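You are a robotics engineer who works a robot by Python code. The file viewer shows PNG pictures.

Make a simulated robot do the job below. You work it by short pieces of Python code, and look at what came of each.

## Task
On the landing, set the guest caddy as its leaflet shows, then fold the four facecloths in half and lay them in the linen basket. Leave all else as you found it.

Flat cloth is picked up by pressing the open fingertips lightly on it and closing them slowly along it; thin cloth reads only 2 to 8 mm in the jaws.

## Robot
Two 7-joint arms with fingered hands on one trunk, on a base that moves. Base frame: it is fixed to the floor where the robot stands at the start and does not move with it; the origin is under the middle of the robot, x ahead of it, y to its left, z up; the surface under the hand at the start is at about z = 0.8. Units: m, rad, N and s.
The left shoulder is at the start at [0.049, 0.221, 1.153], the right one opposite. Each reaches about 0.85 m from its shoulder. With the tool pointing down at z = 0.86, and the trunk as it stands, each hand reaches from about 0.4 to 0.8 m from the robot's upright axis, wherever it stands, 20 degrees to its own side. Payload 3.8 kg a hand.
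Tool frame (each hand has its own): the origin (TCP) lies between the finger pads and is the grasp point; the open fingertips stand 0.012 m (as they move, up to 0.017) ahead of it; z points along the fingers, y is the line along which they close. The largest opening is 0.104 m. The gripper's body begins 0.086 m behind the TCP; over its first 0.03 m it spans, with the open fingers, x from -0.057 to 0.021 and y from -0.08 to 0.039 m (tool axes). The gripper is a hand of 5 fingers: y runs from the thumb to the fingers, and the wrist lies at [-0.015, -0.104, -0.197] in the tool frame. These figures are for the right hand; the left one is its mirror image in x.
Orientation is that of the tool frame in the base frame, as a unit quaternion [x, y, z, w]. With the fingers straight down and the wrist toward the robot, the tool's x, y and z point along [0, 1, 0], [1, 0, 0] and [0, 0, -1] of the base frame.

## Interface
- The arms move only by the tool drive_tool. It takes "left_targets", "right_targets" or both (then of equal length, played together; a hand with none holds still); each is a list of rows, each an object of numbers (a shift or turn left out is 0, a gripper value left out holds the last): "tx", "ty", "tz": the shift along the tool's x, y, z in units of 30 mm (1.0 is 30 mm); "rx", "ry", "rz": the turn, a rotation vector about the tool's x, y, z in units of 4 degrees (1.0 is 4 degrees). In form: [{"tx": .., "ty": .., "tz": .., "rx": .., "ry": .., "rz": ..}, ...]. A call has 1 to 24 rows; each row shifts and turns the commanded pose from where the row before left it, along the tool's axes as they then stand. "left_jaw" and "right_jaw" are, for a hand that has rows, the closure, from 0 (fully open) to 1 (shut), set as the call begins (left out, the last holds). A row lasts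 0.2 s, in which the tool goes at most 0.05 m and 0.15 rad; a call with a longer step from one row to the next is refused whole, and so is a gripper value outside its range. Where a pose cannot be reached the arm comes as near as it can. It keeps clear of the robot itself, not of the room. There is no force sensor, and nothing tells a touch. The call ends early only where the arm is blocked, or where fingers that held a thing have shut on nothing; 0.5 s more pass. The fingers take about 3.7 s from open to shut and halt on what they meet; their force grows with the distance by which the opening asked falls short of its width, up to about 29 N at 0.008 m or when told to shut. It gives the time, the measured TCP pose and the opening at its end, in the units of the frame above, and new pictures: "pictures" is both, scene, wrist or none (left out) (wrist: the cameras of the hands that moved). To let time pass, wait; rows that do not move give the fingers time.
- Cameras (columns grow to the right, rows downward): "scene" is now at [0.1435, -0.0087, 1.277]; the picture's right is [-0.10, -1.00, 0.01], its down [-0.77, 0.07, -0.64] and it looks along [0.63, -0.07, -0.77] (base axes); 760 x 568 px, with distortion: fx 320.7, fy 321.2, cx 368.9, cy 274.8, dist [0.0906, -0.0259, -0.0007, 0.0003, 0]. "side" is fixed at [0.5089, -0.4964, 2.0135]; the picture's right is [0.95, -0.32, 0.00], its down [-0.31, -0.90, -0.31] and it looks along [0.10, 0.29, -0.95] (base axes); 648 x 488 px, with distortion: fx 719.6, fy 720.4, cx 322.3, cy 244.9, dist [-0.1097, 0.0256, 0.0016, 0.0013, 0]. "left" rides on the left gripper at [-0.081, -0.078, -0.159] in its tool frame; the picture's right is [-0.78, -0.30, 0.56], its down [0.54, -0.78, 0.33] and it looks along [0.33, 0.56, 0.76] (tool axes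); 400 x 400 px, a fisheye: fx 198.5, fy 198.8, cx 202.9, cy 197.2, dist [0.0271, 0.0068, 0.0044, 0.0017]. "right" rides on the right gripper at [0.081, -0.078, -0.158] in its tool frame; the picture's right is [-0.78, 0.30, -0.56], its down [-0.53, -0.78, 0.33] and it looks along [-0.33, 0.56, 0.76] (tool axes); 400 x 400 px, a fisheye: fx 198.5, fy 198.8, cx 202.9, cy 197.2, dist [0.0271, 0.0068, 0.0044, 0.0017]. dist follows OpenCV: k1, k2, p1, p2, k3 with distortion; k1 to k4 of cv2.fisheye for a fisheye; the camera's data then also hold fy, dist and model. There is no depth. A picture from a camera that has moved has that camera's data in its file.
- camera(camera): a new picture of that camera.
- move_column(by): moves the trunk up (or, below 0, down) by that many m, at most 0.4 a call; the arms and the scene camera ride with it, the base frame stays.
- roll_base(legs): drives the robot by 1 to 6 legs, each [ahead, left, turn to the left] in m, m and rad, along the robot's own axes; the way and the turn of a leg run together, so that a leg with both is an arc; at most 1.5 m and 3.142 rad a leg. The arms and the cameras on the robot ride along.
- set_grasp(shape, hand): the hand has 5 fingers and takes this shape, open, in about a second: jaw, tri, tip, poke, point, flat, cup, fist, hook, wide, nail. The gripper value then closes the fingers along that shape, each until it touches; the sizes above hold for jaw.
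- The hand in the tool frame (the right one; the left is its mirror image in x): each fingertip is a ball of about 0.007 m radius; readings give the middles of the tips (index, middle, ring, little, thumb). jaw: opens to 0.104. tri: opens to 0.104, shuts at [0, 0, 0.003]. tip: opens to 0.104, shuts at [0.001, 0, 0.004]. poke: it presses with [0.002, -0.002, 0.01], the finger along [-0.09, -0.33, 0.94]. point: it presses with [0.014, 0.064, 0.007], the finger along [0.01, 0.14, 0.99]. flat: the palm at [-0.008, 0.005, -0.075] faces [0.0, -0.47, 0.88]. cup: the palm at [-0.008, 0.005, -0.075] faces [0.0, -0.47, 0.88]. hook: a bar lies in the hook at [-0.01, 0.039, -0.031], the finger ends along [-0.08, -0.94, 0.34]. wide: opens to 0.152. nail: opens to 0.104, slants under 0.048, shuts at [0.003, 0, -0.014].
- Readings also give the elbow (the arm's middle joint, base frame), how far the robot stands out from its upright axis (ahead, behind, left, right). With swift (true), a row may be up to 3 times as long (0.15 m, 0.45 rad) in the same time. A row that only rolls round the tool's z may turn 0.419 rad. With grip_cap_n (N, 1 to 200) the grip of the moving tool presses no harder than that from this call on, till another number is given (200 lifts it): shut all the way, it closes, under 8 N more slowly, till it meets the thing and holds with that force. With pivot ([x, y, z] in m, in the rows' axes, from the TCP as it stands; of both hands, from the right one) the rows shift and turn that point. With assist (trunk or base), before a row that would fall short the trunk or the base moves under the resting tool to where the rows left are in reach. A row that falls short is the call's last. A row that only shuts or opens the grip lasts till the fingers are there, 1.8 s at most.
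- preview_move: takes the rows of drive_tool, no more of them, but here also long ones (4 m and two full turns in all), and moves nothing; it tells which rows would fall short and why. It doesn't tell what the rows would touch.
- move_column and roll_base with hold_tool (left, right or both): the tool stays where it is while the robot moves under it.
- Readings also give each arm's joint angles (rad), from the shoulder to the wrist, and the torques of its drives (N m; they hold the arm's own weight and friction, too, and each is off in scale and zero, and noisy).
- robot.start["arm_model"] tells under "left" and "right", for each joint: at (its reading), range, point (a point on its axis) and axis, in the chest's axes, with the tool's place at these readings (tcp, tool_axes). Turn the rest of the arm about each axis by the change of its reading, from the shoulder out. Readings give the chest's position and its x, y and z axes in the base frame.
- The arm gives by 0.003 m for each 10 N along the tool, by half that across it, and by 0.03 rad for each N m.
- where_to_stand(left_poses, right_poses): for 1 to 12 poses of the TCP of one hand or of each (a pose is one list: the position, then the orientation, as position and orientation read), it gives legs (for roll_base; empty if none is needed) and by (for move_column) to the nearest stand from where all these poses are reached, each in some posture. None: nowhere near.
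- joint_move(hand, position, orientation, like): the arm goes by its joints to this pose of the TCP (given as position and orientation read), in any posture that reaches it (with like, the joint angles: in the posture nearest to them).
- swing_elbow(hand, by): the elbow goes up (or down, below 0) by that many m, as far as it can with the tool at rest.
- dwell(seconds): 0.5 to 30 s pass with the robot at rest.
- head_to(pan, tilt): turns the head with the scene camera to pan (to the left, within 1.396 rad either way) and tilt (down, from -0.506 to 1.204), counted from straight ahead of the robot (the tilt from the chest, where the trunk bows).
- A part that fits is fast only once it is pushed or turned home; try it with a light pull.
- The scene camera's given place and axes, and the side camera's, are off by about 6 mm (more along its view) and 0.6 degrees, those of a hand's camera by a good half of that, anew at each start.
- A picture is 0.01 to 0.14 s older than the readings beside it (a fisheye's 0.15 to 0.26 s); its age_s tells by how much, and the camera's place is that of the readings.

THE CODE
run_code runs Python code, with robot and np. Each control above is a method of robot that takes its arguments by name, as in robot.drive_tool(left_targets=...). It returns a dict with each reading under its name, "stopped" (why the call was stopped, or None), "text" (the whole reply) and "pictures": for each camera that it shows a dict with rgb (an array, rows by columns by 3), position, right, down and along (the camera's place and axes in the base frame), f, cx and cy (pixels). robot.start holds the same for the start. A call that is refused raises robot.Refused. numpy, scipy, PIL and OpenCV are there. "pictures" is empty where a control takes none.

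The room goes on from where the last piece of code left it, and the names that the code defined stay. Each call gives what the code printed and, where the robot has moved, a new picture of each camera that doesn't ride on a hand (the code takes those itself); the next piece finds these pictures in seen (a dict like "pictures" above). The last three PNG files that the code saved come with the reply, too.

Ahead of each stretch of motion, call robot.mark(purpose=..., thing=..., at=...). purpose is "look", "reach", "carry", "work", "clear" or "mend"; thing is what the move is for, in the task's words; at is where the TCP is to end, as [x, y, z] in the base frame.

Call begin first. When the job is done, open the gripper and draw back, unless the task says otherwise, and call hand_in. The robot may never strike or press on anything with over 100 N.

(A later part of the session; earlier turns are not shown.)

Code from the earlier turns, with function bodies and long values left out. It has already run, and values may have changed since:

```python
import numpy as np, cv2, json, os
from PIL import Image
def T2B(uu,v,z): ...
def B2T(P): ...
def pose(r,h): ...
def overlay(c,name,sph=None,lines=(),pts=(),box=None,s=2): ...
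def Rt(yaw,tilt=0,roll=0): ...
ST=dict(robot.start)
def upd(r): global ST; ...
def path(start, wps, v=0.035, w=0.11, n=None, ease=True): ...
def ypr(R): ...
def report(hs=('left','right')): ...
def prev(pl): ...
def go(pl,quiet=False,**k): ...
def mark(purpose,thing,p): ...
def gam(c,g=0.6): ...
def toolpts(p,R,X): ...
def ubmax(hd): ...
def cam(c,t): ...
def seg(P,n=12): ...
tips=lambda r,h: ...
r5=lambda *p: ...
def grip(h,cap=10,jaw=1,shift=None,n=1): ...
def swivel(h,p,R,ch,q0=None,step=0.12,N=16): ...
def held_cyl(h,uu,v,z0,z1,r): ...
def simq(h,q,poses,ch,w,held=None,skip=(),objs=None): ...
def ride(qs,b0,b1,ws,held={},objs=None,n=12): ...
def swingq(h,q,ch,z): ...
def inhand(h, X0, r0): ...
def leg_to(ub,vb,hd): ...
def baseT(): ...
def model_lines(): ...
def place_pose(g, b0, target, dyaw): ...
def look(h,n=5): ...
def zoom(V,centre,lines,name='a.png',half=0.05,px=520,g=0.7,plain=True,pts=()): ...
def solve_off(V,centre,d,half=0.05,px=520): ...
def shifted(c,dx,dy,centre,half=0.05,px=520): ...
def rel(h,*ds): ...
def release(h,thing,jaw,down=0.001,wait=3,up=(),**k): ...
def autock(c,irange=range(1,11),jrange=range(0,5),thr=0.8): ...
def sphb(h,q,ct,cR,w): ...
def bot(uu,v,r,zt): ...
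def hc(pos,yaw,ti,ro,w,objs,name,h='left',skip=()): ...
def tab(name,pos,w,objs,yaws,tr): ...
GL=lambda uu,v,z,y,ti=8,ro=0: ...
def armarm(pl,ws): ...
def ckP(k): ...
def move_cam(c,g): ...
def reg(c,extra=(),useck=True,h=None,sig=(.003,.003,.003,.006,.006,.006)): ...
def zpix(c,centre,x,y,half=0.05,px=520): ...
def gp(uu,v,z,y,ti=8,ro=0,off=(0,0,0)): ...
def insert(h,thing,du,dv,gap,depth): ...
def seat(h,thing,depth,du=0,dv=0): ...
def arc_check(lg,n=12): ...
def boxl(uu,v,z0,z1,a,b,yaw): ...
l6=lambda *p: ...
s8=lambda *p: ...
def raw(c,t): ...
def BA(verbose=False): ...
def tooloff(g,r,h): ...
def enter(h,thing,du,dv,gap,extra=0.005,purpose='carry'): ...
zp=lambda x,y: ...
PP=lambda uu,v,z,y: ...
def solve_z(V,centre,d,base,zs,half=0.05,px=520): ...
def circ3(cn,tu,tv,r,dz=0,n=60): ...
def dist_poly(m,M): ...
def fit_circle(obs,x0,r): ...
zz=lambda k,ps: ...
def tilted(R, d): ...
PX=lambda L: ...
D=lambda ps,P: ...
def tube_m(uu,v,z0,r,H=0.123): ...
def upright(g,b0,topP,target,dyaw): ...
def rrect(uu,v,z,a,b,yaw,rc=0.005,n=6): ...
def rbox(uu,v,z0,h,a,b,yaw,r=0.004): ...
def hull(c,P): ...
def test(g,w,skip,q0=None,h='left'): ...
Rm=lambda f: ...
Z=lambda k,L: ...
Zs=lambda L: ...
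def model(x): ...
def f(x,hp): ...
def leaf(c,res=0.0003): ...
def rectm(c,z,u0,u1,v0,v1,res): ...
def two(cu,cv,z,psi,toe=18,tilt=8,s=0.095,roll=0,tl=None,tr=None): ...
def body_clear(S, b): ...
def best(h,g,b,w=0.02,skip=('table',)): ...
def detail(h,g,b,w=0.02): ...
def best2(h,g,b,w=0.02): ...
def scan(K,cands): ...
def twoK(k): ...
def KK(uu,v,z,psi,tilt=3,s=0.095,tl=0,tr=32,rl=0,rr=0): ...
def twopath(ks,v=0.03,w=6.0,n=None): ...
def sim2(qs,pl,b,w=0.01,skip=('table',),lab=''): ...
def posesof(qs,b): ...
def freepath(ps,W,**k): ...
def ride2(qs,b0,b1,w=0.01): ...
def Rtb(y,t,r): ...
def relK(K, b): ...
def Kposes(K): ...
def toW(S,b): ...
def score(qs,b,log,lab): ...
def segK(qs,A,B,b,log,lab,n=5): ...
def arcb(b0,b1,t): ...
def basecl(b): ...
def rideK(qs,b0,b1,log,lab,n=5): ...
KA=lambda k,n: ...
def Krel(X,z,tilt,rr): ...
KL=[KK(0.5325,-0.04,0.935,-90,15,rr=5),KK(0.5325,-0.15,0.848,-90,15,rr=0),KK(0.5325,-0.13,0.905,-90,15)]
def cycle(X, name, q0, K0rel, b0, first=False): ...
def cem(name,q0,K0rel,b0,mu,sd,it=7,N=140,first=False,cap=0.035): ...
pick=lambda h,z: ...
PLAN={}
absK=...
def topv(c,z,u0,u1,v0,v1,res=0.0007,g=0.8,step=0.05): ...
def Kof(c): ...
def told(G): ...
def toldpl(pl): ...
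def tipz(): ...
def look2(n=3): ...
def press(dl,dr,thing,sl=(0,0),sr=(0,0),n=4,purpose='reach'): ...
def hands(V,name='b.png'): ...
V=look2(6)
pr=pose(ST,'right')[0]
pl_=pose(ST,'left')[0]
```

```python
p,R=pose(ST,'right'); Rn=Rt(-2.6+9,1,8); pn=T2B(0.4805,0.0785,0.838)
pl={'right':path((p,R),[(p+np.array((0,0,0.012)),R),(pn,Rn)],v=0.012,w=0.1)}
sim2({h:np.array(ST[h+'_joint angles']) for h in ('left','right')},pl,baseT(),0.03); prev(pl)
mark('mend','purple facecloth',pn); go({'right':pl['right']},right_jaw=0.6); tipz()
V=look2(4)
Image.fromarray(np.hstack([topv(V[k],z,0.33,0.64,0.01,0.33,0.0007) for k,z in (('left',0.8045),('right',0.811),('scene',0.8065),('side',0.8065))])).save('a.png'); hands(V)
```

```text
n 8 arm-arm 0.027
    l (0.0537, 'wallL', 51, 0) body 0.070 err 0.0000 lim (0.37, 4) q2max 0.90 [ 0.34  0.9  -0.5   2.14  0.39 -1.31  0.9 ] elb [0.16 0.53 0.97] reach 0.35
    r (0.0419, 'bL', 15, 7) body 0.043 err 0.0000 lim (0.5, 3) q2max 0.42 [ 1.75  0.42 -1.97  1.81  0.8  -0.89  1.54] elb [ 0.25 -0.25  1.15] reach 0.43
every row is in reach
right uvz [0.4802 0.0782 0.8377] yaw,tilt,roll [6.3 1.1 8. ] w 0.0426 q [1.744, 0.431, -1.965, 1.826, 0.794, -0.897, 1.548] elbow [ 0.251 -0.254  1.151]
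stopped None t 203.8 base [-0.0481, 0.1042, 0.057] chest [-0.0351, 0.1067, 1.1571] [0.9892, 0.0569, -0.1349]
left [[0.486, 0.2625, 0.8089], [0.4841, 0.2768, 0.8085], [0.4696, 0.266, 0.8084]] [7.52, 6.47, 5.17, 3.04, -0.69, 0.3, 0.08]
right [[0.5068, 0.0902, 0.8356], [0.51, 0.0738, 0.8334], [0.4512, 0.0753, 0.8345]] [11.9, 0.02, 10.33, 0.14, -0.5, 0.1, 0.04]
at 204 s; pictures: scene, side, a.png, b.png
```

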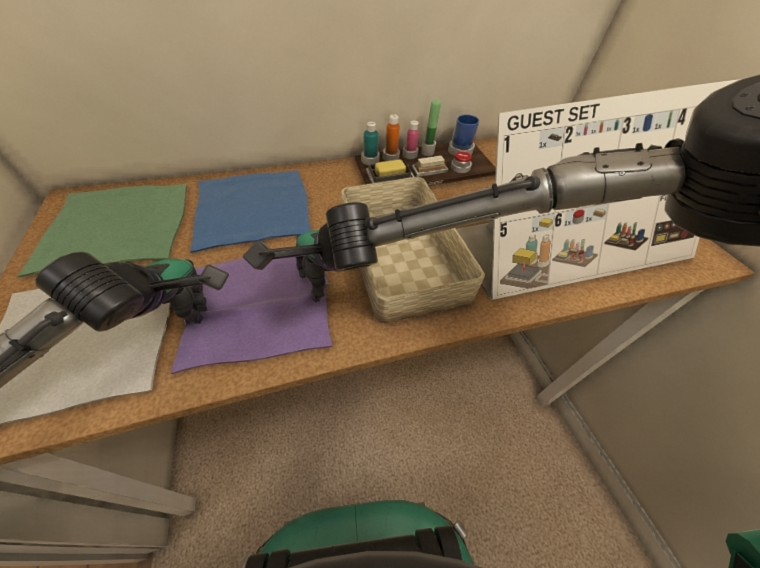

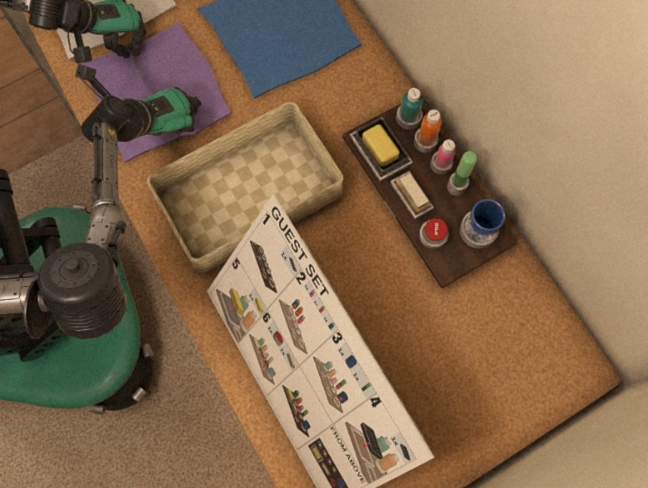

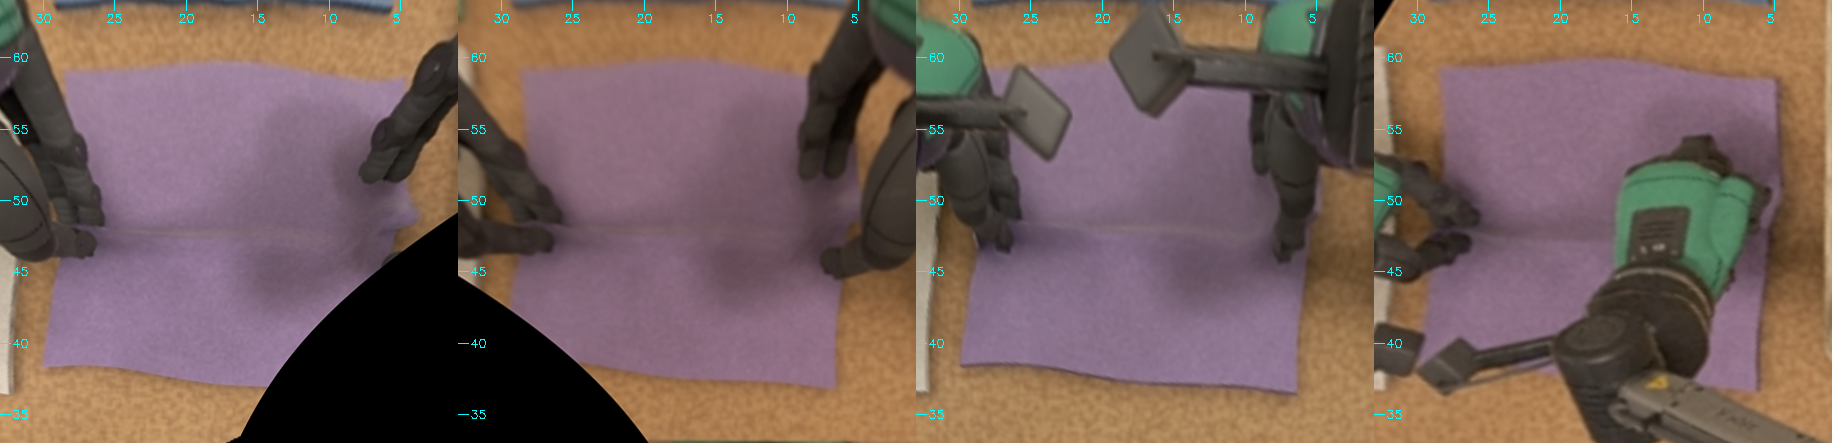

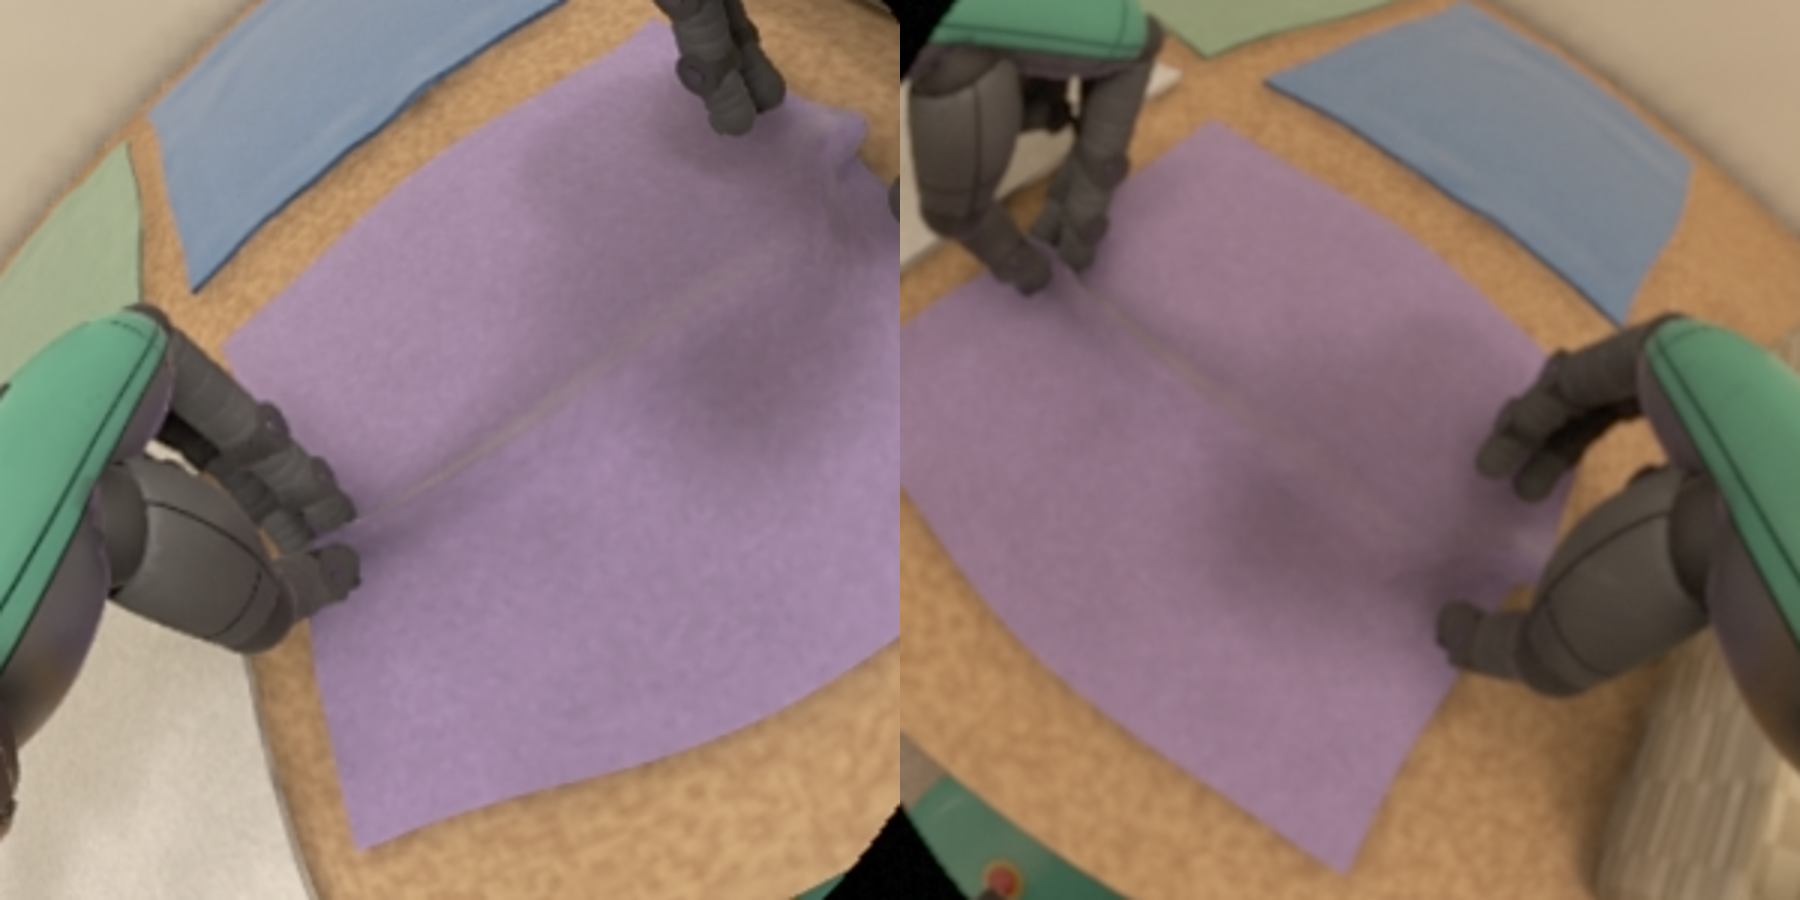

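```python
import inspect
V=look2(3); hands(V,'b.png'); report(); tipz()
Image.fromarray(np.hstack([topv(V['side'],0.81,0.33,0.65,0.0,0.34),topv(V['scene'],0.81,0.33,0.65,0.0,0.34)])).save('a.png')
Image.fromarray(V['scene']['rgb'].astype(np.uint8)).save('c.png')
```

```text
left uvz [0.4866 0.267  0.8117] yaw,tilt,roll [-2.5  1.   0.1] w 0.0007 q [0.337, 0.906, -0.497, 2.147, 0.391, -1.312, 0.897] elbow [0.163 0.531 0.97 ]
right uvz [0.4802 0.0782 0.8377] yaw,tilt,roll [6.3 1.1 8. ] w 0.0426 q [1.744, 0.431, -1.965, 1.826, 0.794, -0.897, 1.548] elbow [ 0.251 -0.254  1.151]
stopped None t 203.8 base [-0.0481, 0.1042, 0.057] chest [-0.0351, 0.1067, 1.1571] [0.9892, 0.0569, -0.1349]
left [[0.486, 0.2625, 0.8089], [0.4841, 0.2768, 0.8085], [0.4696, 0.266, 0.8084]] [7.52, 6.47, 5.17, 3.04, -0.69, 0.3, 0.08]
right [[0.5068, 0.0902, 0.8356], [0.51, 0.0738, 0.8334], [0.4512, 0.0753, 0.8345]] [11.9, 0.02, 10.33, 0.14, -0.5, 0.1, 0.04]
at 204 s; pictures: b.png, a.png, c.png
```

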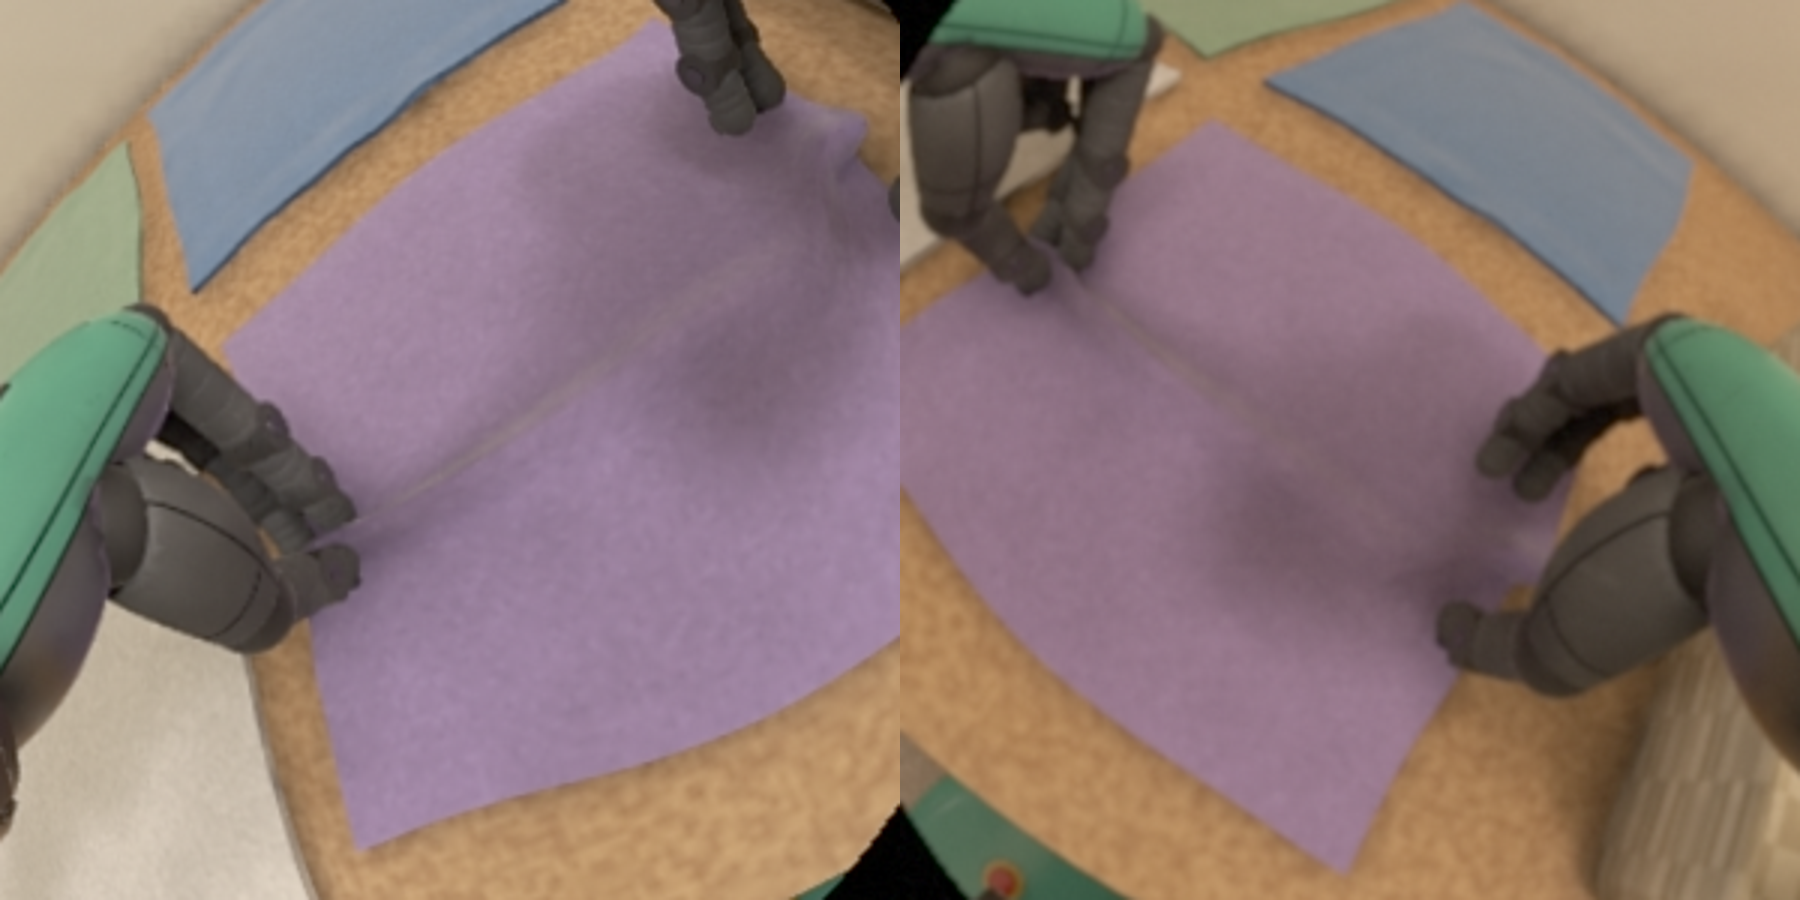

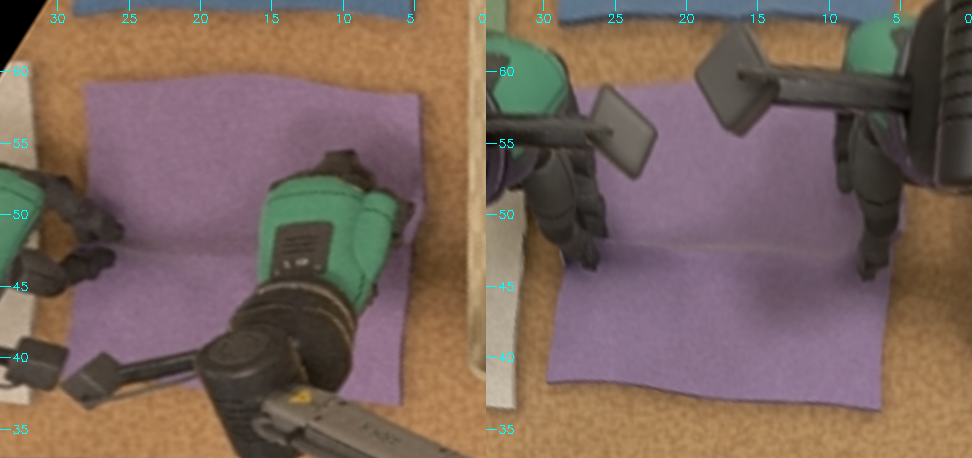

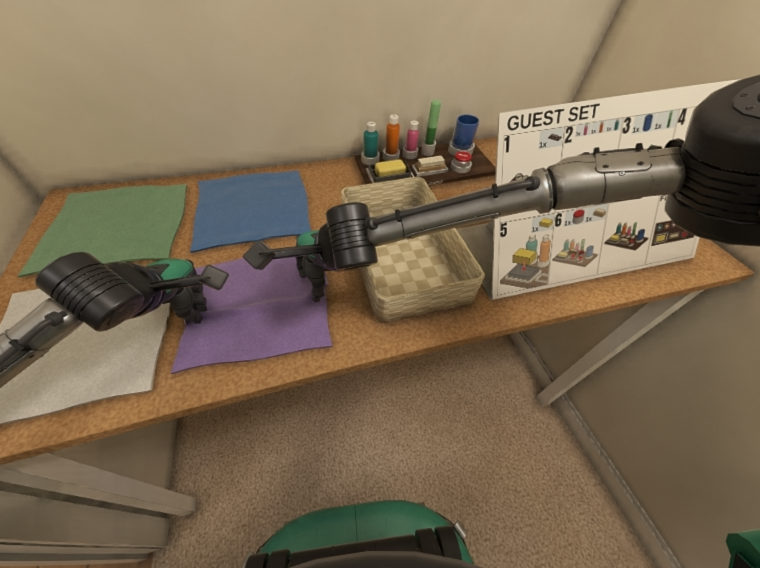

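```python
pl={'right':rel('right',(0.0005,0,-0.008),(0.001,0,-0.015),(0.001,0,-0.019),(0.001,0,-0.0205))}
mark('mend','purple facecloth',pl['right'][-1][0]); go(pl,quiet=True)
print(B2T(pose(ST,'right')[0]).round(4),'err',(B2T(pose(ST,'right')[0]-pl['right'][-1][0])*1000).round(1)); tipz()
V=look2(2); hands(V,'b.png')
```

```text
[0.4818 0.0781 0.8189] err [ 0.6 -0.2  1.7]
left [[0.4859, 0.2624, 0.809], [0.484, 0.2767, 0.8086], [0.4694, 0.2659, 0.8085]] [7.14, 6.21, 5.13, 2.93, -0.66, 0.38, 0.0]
right [[0.5084, 0.0901, 0.8169], [0.5116, 0.0737, 0.8147], [0.452, 0.0745, 0.8146]] [11.14, -0.26, 8.55, 0.35, -0.37, -0.05, 0.05]
at 205 s; pictures: scene, side, b.png
```

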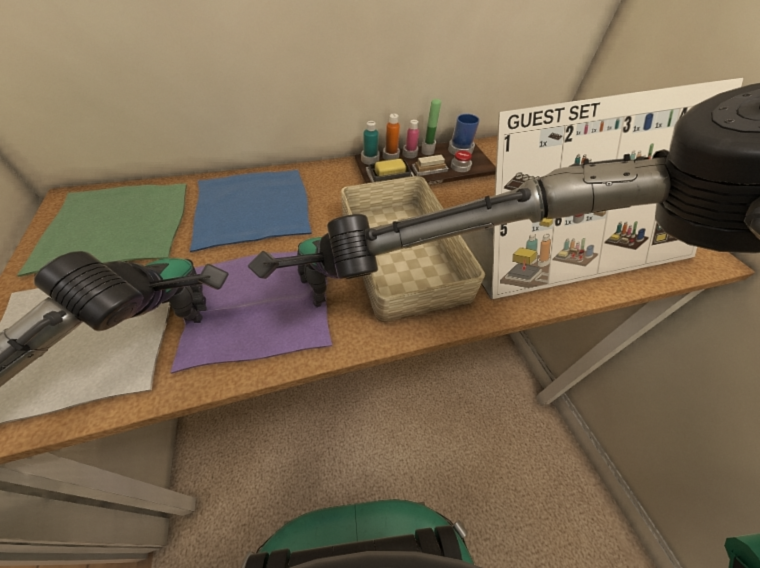

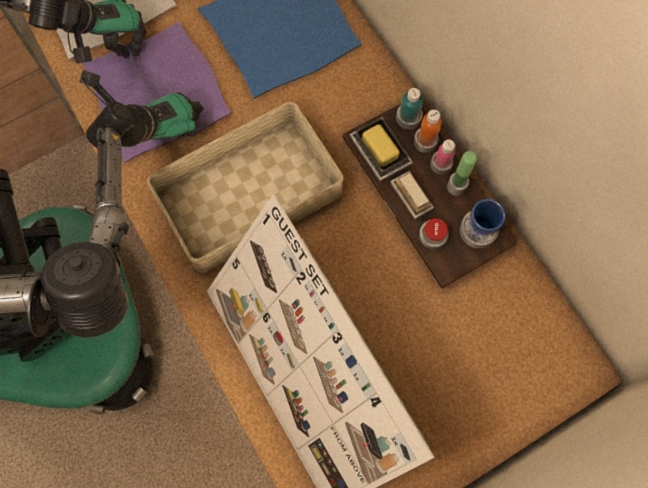

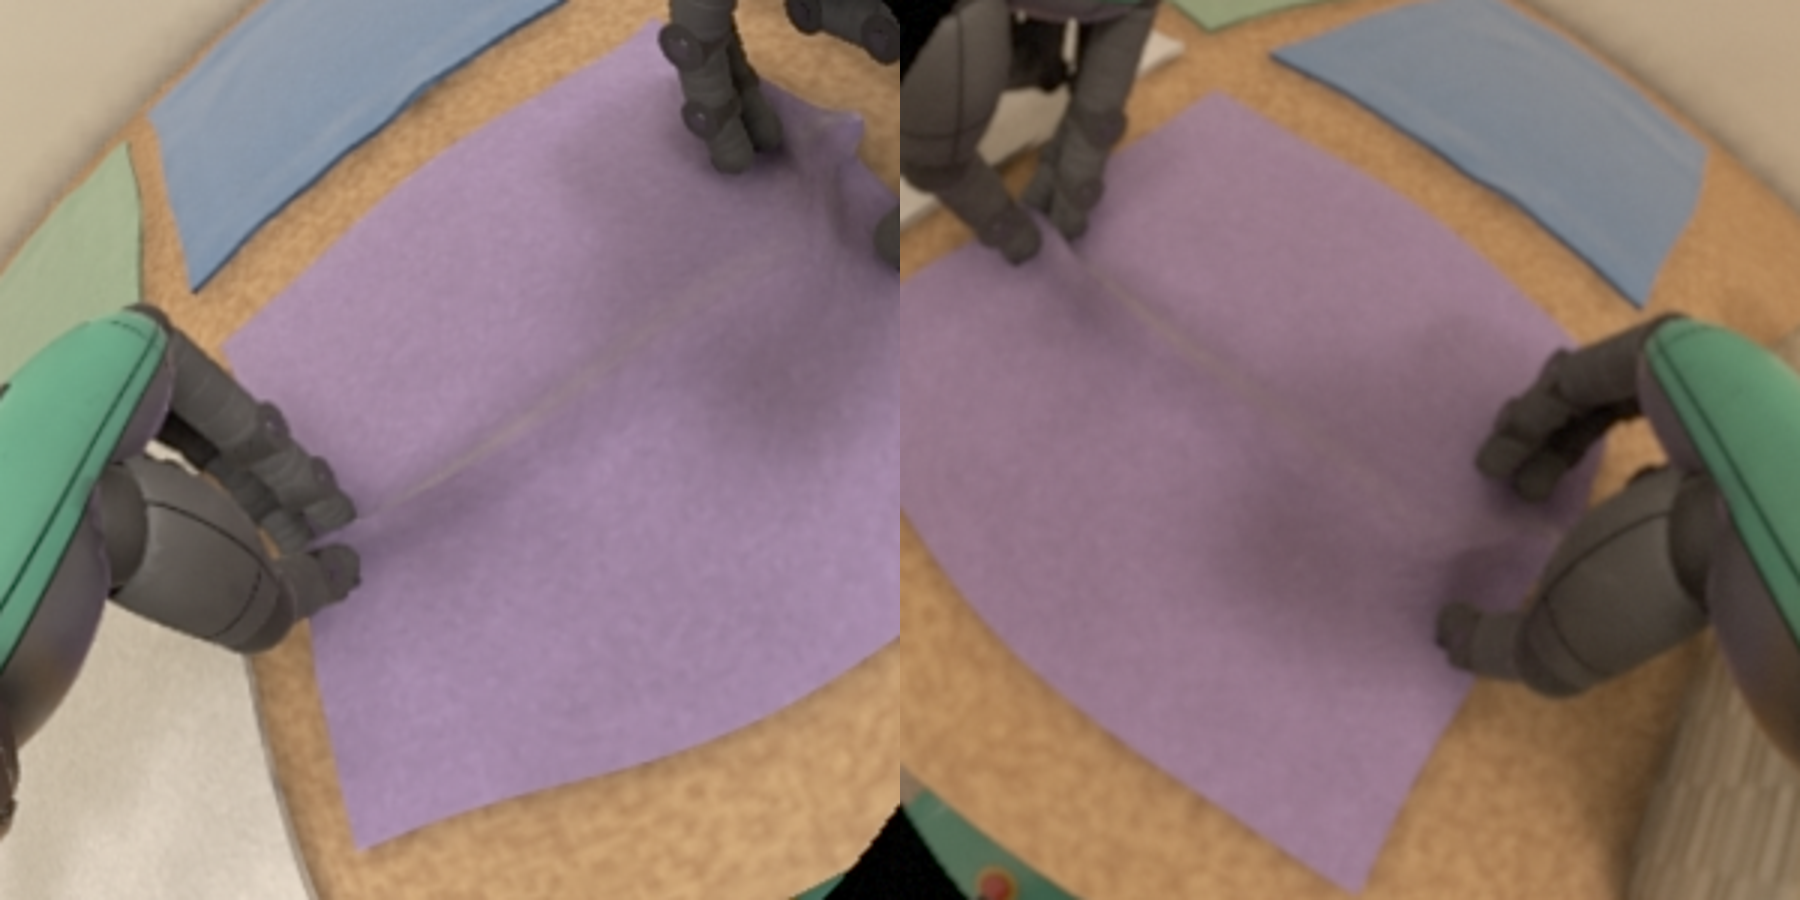

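```python
mark('mend','purple facecloth',pose(ST,'right')[0])
r=upd(robot.drive_tool(right_targets=[{}],right_jaw=1.0,grip_cap_n=15)); report(('right',)); tipz()
V=look2(3); hands(V,'b.png')
```

```text
right uvz [0.482  0.0783 0.8177] yaw,tilt,roll [6.5 1.1 8. ] w 0.0086 q [1.717, 0.414, -1.991, 1.796, 0.752, -0.869, 1.573] elbow [ 0.253 -0.249  1.141]
stopped None t 207.9 base [-0.048, 0.1043, 0.057] chest [-0.0346, 0.1068, 1.1561] [0.9891, 0.057, -0.1361]
left [[0.4858, 0.2632, 0.8087], [0.4842, 0.2767, 0.8085], [0.4701, 0.268, 0.8081]] [7.24, 6.49, 5.14, 2.91, -0.72, 0.34, 0.08]
right [[0.4807, 0.0872, 0.8168], [0.5014, 0.0719, 0.8145], [0.4824, 0.0773, 0.8186]] [11.11, -0.09, 8.47, 0.19, -0.34, -0.19, 0.0]
at 208 s; pictures: scene, side, b.png
```

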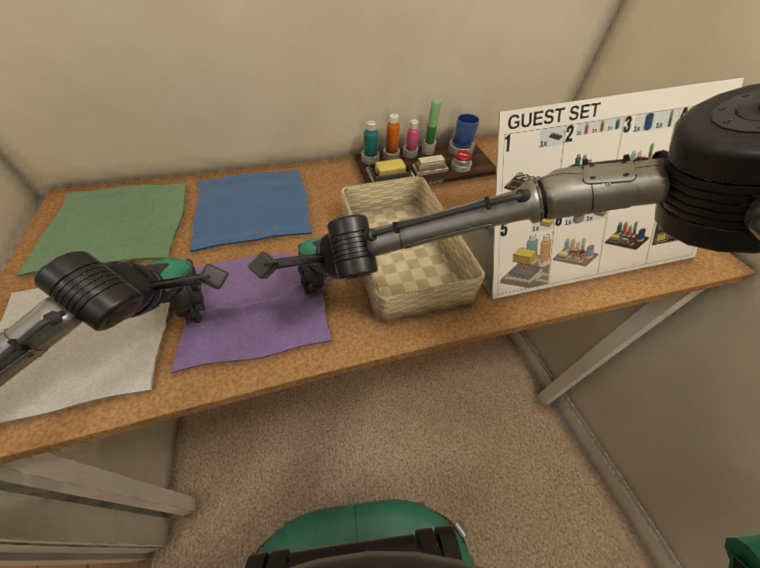

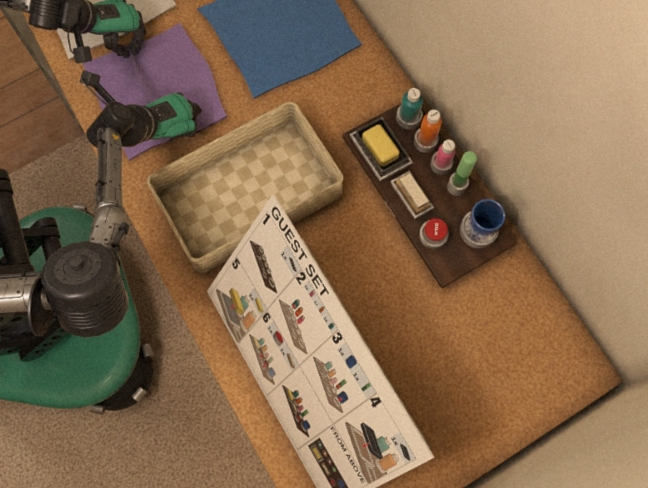

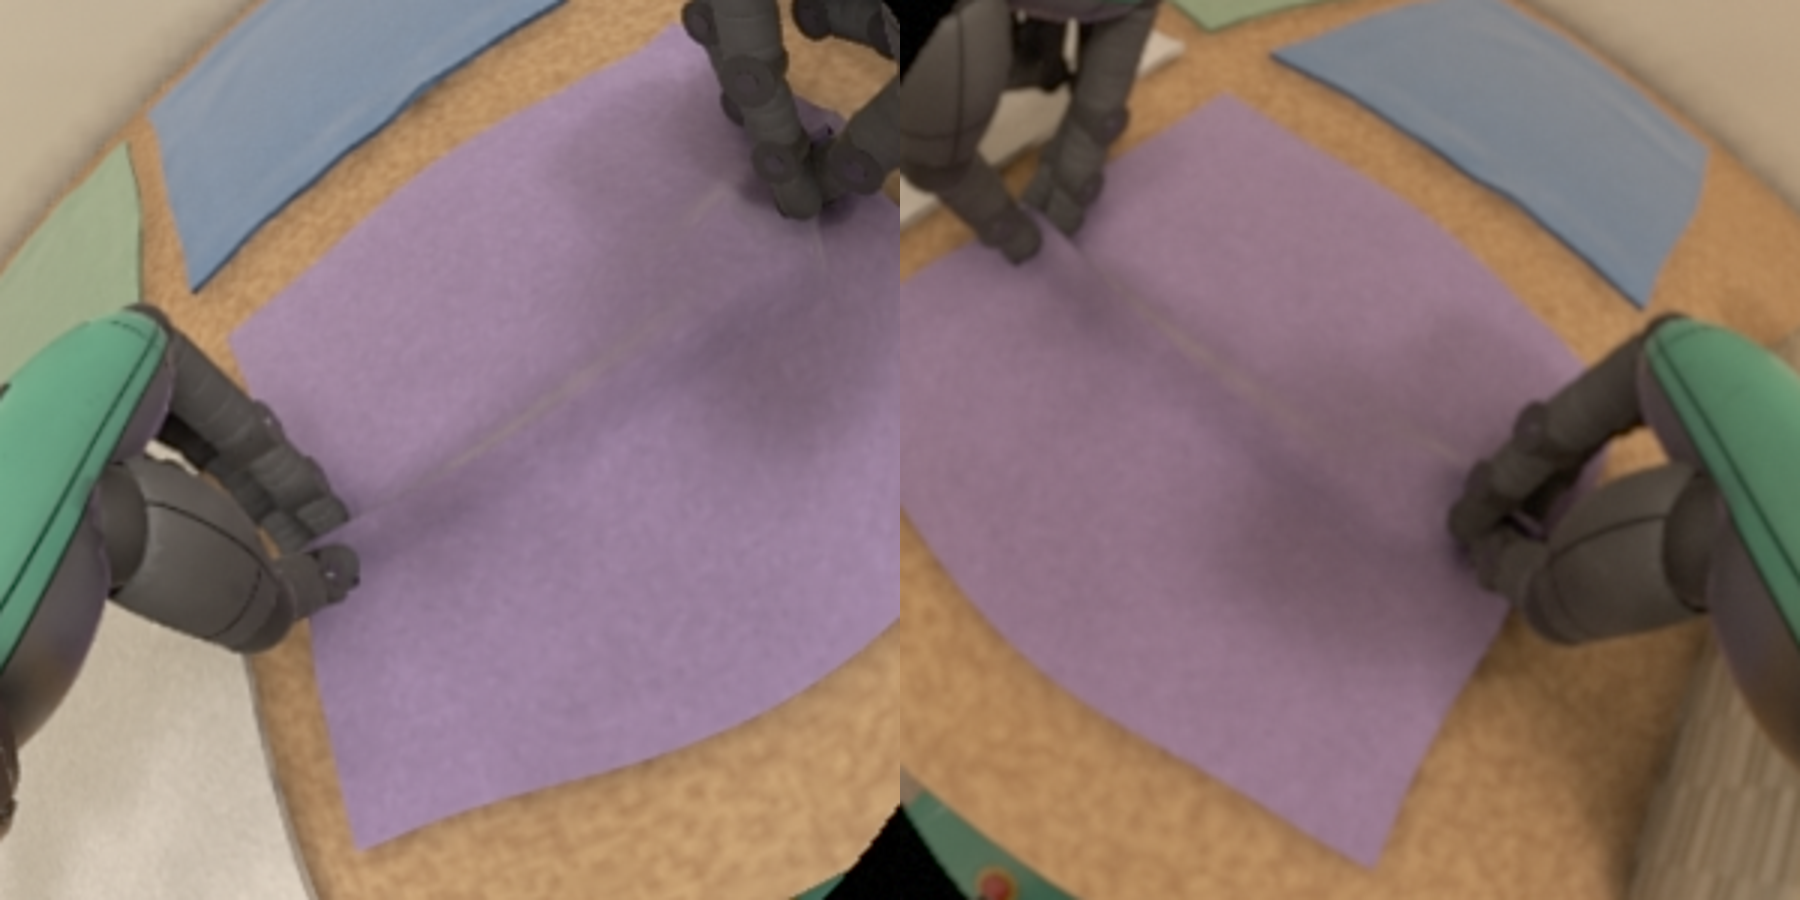

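```python
zoom({k:V[k] for k in ('left','right','scene')},T2B(0.488,0.076,0.815),[],name='a.png',half=0.04,px=560,g=0.55,plain=False)
zoom({k:V[k] for k in ('left','right','scene')},T2B(0.479,0.268,0.812),[],name='b.png',half=0.04,px=560,g=0.55,plain=False)
print(ST['right_fingertips'],ST['left_fingertips'])
```

```text
[[0.0087, -0.0003, 0.0021], [-0.009, 0.0185, 0.0023], [-0.0243, -0.0063, -0.0609], [-0.0356, -0.008, -0.0675], [-0.0009, 0.0003, -0.001]] [[-0.0037, -0.0007, 0.003], [0.0097, -0.0029, 0.0032], [0.025, -0.0035, -0.0654], [0.0369, -0.0059, -0.0702], [0.0004, -0.0166, 0.0033]]
at 208 s; pictures: a.png, b.png
```

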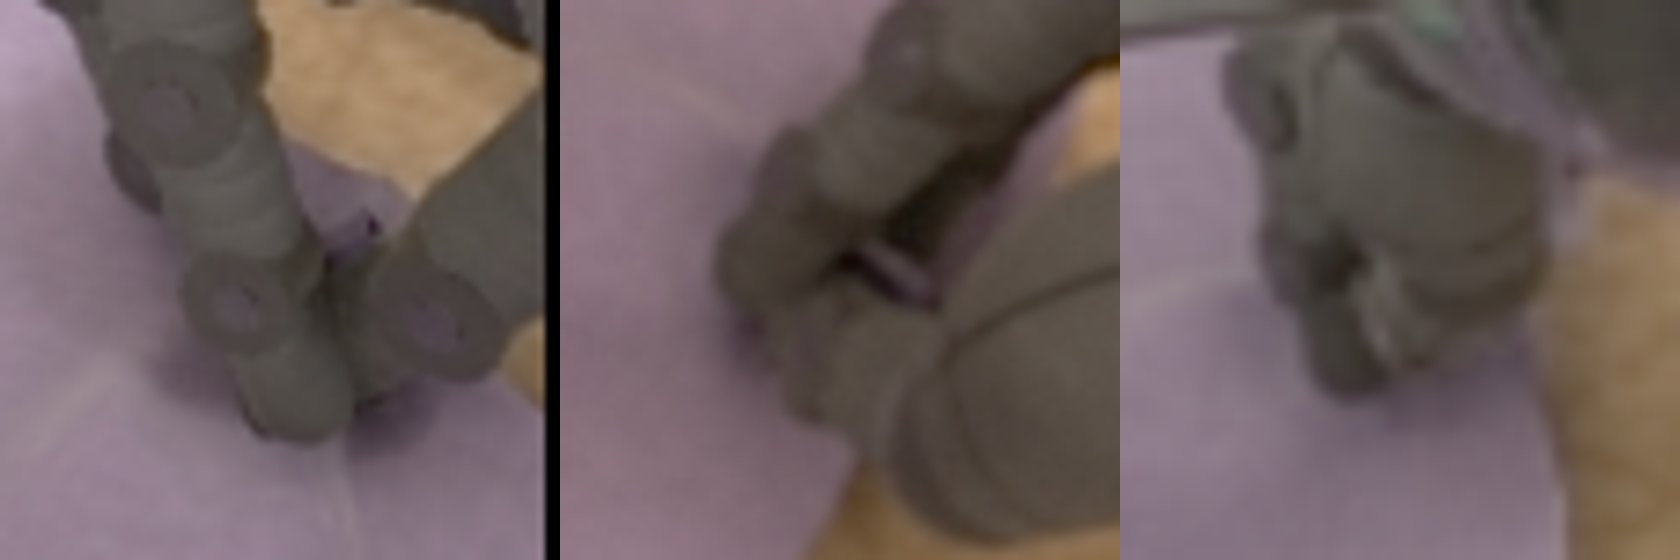

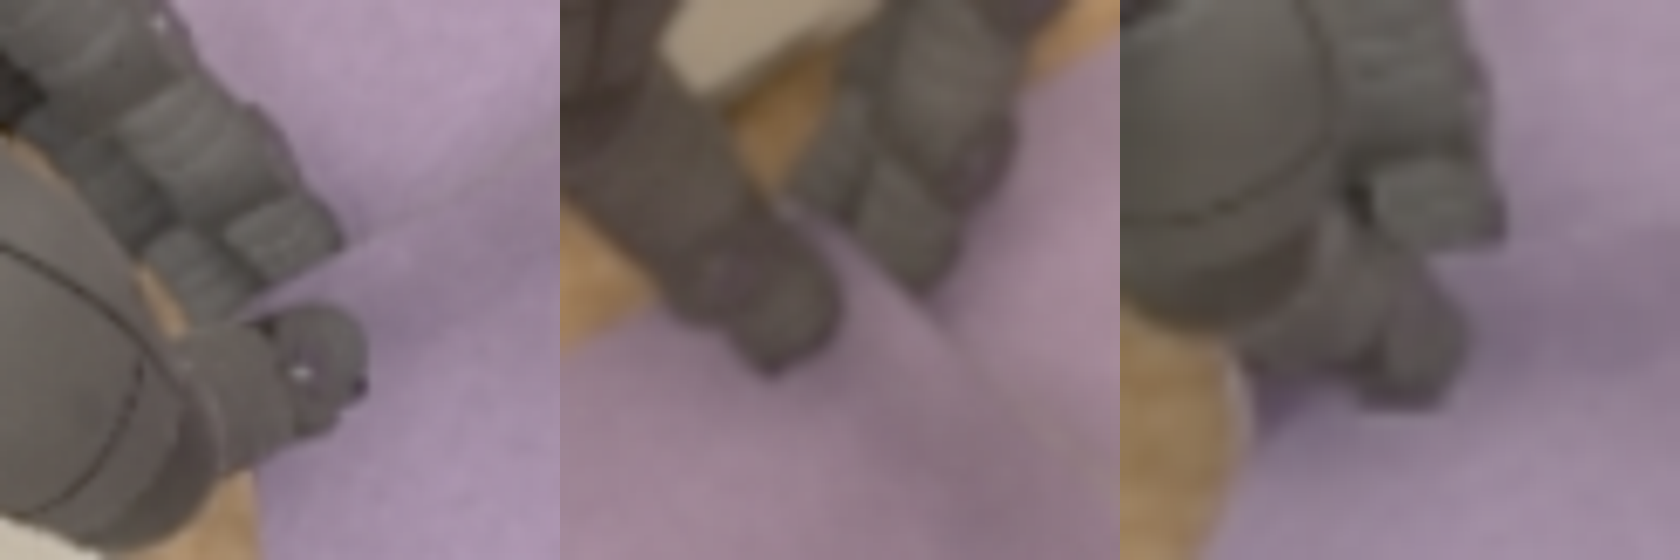

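```python
zs=[0.002,0.005,0.009,0.015,0.022,0.029,0.034]
pl={'left':rel('left',*[(0,0,z) for z in zs]),'right':rel('right',*[(0,0,z) for z in zs])}
mark('work','purple facecloth',pl['left'][-1][0]); go(pl); tipz(); print(ST['right_fingertips'],ST['left_fingertips'])
V=look2(3); hands(V,'b.png')
```

```text
left uvz [0.4876 0.2671 0.8438] yaw,tilt,roll [-2.5  1.1  0.1] w 0.0013 q [0.389, 0.927, -0.473, 2.192, 0.456, -1.384, 0.892] elbow [0.172 0.534 0.979]
right uvz [0.4822 0.0782 0.8502] yaw,tilt,roll [6.3 1.  8.1] w 0.0053 q [1.768, 0.436, -1.955, 1.834, 0.831, -0.904, 1.527] elbow [ 0.249 -0.254  1.158]
stopped None t 209.8 base [-0.0481, 0.1042, 0.057] chest [-0.0346, 0.1067, 1.1576] [0.9892, 0.0569, -0.1349]
left [[0.4861, 0.2628, 0.8411], [0.4852, 0.2769, 0.8406], [0.4711, 0.2682, 0.8402]] [8.3, 6.56, 6.22, 3.67, -0.51, 0.44, 0.05]
right [[0.4782, 0.087, 0.8495], [0.5015, 0.0717, 0.847], [0.4838, 0.0767, 0.8505]] [12.44, -0.62, 10.7, -0.22, -0.6, 0.07, 0.08]
[[0.009, -0.003, 0.0019], [-0.009, 0.0185, 0.0023], [-0.0249, -0.0037, -0.0664], [-0.0375, -0.0051, -0.0713], [-0.0016, 0.0015, -0.0005]] [[-0.0043, -0.0014, 0.0027], [0.0097, -0.0029, 0.0032], [0.025, -0.0035, -0.0654], [0.0369, -0.0059, -0.0702], [0.0004, -0.0166, 0.0033]]
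at 210 s; pictures: scene, side, b.png
```

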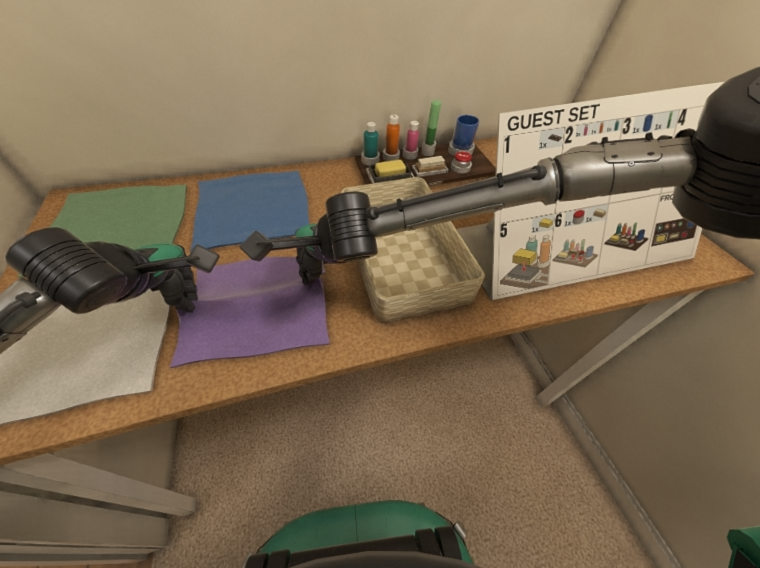

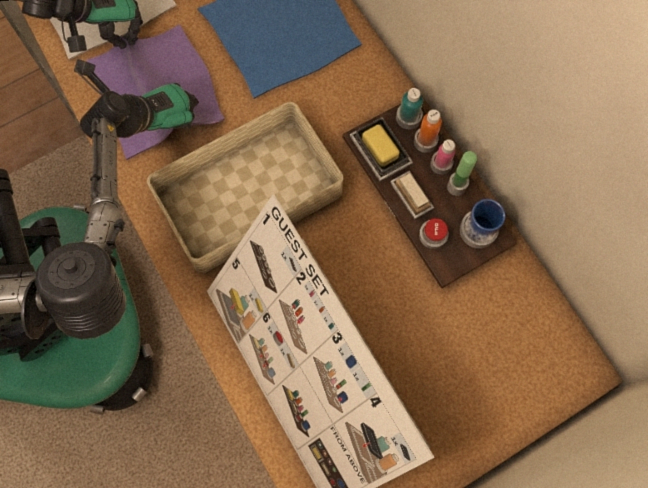

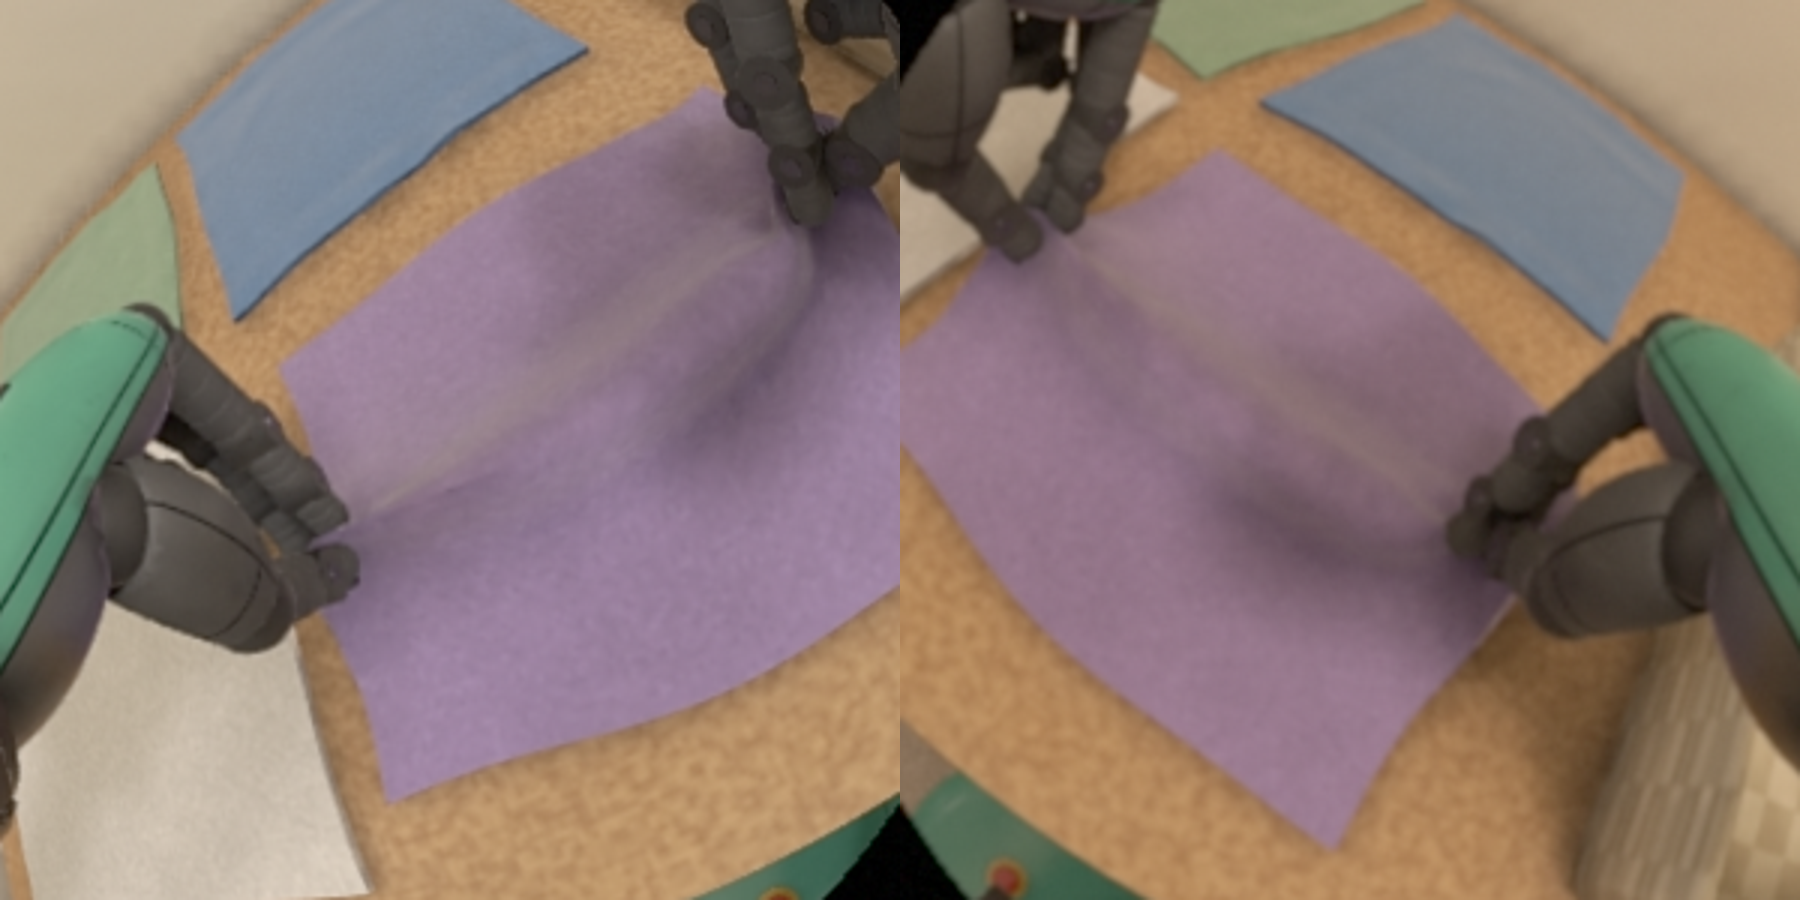

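```python
b=baseT(); print(b); print(KL); print(PLAN)
ps={h:pose(ST,h) for h in ('left','right')}; qs={h:np.array(ST[h+'_joint angles']) for h in ps}
def Know():
    ps={h:pose(ST,h) for h in ('left','right')}; a,c=B2T(ps['left'][0]),B2T(ps['right'][0]); d=a-c; psi=np.degrees(np.arctan2(-d[0],d[1])); yl,yr=ypr(ps['left'][1]),ypr(ps['right'][1]); m=(a+c)/2
    return KK(m[0],m[1],m[2],psi,tilt=(yl[1]+yr[1])/2,s=np.linalg.norm(d[:2])/2,tl=psi-yl[0],tr=yr[0]-psi,rl=-yl[2],rr=yr[2])
K0=Know(); print({k:round(float(v),3) for k,v in K0.items()})
G=twoK(K0); print([(B2T(G[h][0]).round(4),ypr(G[h][1])) for h in G])
Kc=absK(KK(0.47,0.08,0.965,-25,8,s=0.097,rr=4),b); print(Kc)
K1=dict(K0,z=0.93,s=0.096,tilt=4,tr=14)
pl=twopath([K0,K1,Kc]); q1=sim2(qs,pl,b,lab='lift')
Sb=(0.065,0.27,-42); ride2(q1,b,Sb); print(arc_check(leg_to(*Sb)))
Ka=absK(KK(0.47,0.08,0.965,-25,8,s=0.097,rr=4),Sb); print(Ka)
```

```text
(np.float64(-0.024211070495734018), np.float64(0.11218321650519117), np.float64(-9.334140567754309))
[{'u': 0.5325, 'v': -0.04, 'z': 0.935, 'psi': -90, 'tilt': 15, 's': 0.095, 'tl': 0, 'tr': 32, 'rl': 0, 'rr': 5}, {'u': 0.5325, 'v': -0.15, 'z': 0.848, 'psi': -90, 'tilt': 15, 's': 0.095, 'tl': 0, 'tr': 32, 'rl': 0, 'rr': 0}, {'u': 0.5325, 'v': -0.13, 'z': 0.905, 'psi': -90, 'tilt': 15, 's': 0.095, 'tl': 0, 'tr': 32, 'rl': 0, 'rr': 0}]
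{'purple': array([ -0.0787,   0.1382, -10.572 ,   0.0557,   0.2843, -44.3802,   0.3974,   0.1517,   9.3919,   0.4703,   0.0767, -30.9722]), 'blue': array([  0.118 ,   0.1353, -10.8982,   0.1007,   0.2995, -35.4813,   0.5529,   0.024 , -33.0121,   0.5421,   0.0947, -31.5134]), 'white': array([  0.0087,   0.0588,  28.2568,   0.0719,   0.2455, -37.0033,   0.5566,  -0.0067,  -4.7774,   0.557 ,   0.1018, -40.0201]), 'green': array([  0.1123,   0.111 ,  14.3179,   0.0256,   0.2165, -29.4388,   0.5745,   0.0378,   8.565 ,   0.59  ,   0.0562, -63.7644])}
{'u': 0.485, 'v': 0.173, 'z': 0.847, 'psi': -1.647, 'tilt': 1.05, 's': 0.094, 'tl': 0.853, 'tr': 7.947, 'rl': -0.1, 'rr': 8.1}
[(array([0.4876, 0.2671, 0.847 ]), array([-2.5,  1.1,  0.1])), (array([0.4822, 0.0782, 0.847 ]), array([6.3, 1. , 8.1]))]
{'u': np.float64(0.4525411216820523), 'v': np.float64(0.11489379830161364), 'z': 0.965, 'psi': np.float64(-34.33414056775431), 'tilt': 8, 's': 0.097, 'tl': 0, 'tr': 32, 'rl': 0, 'rr': 4}
lift n 11 arm-arm 0.021
    l (0.0176, 'wallL', 51, 8) body 0.069 err 0.0000 lim (0.22, 4) q2max 0.96 [ 0.7   0.86 -0.44  2.15  0.89 -1.33  0.35] elb [0.22 0.51 1.  ] reach 0.35
    r (0.0484, 'bL', 15, 0) body 0.046 err 0.0000 lim (0.2, 4) q2max 0.64 [ 2.03  0.63 -1.88  2.32  0.87 -1.3   1.76] elb [ 0.2  -0.3   1.22] reach 0.30
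  ride [-0.02  0.11 -9.33] [  0.06   0.27 -42.  ] {'left': (0.0081, 'wallL', 51), 'right': (0.0779, 'bL', 19)}
[0.17  0.161 0.151 0.142 0.132 0.122 0.112 0.101 0.09  0.079 0.068 0.057]
{'u': np.float64(0.4678085164830839), 'v': np.float64(0.014960201049528221), 'z': 0.965, 'psi': -67, 'tilt': 8, 's': 0.097, 'tl': 0, 'tr': 32, 'rl': 0, 'rr': 4}
at 210 s; pictures: none, as the robot has not moved
```

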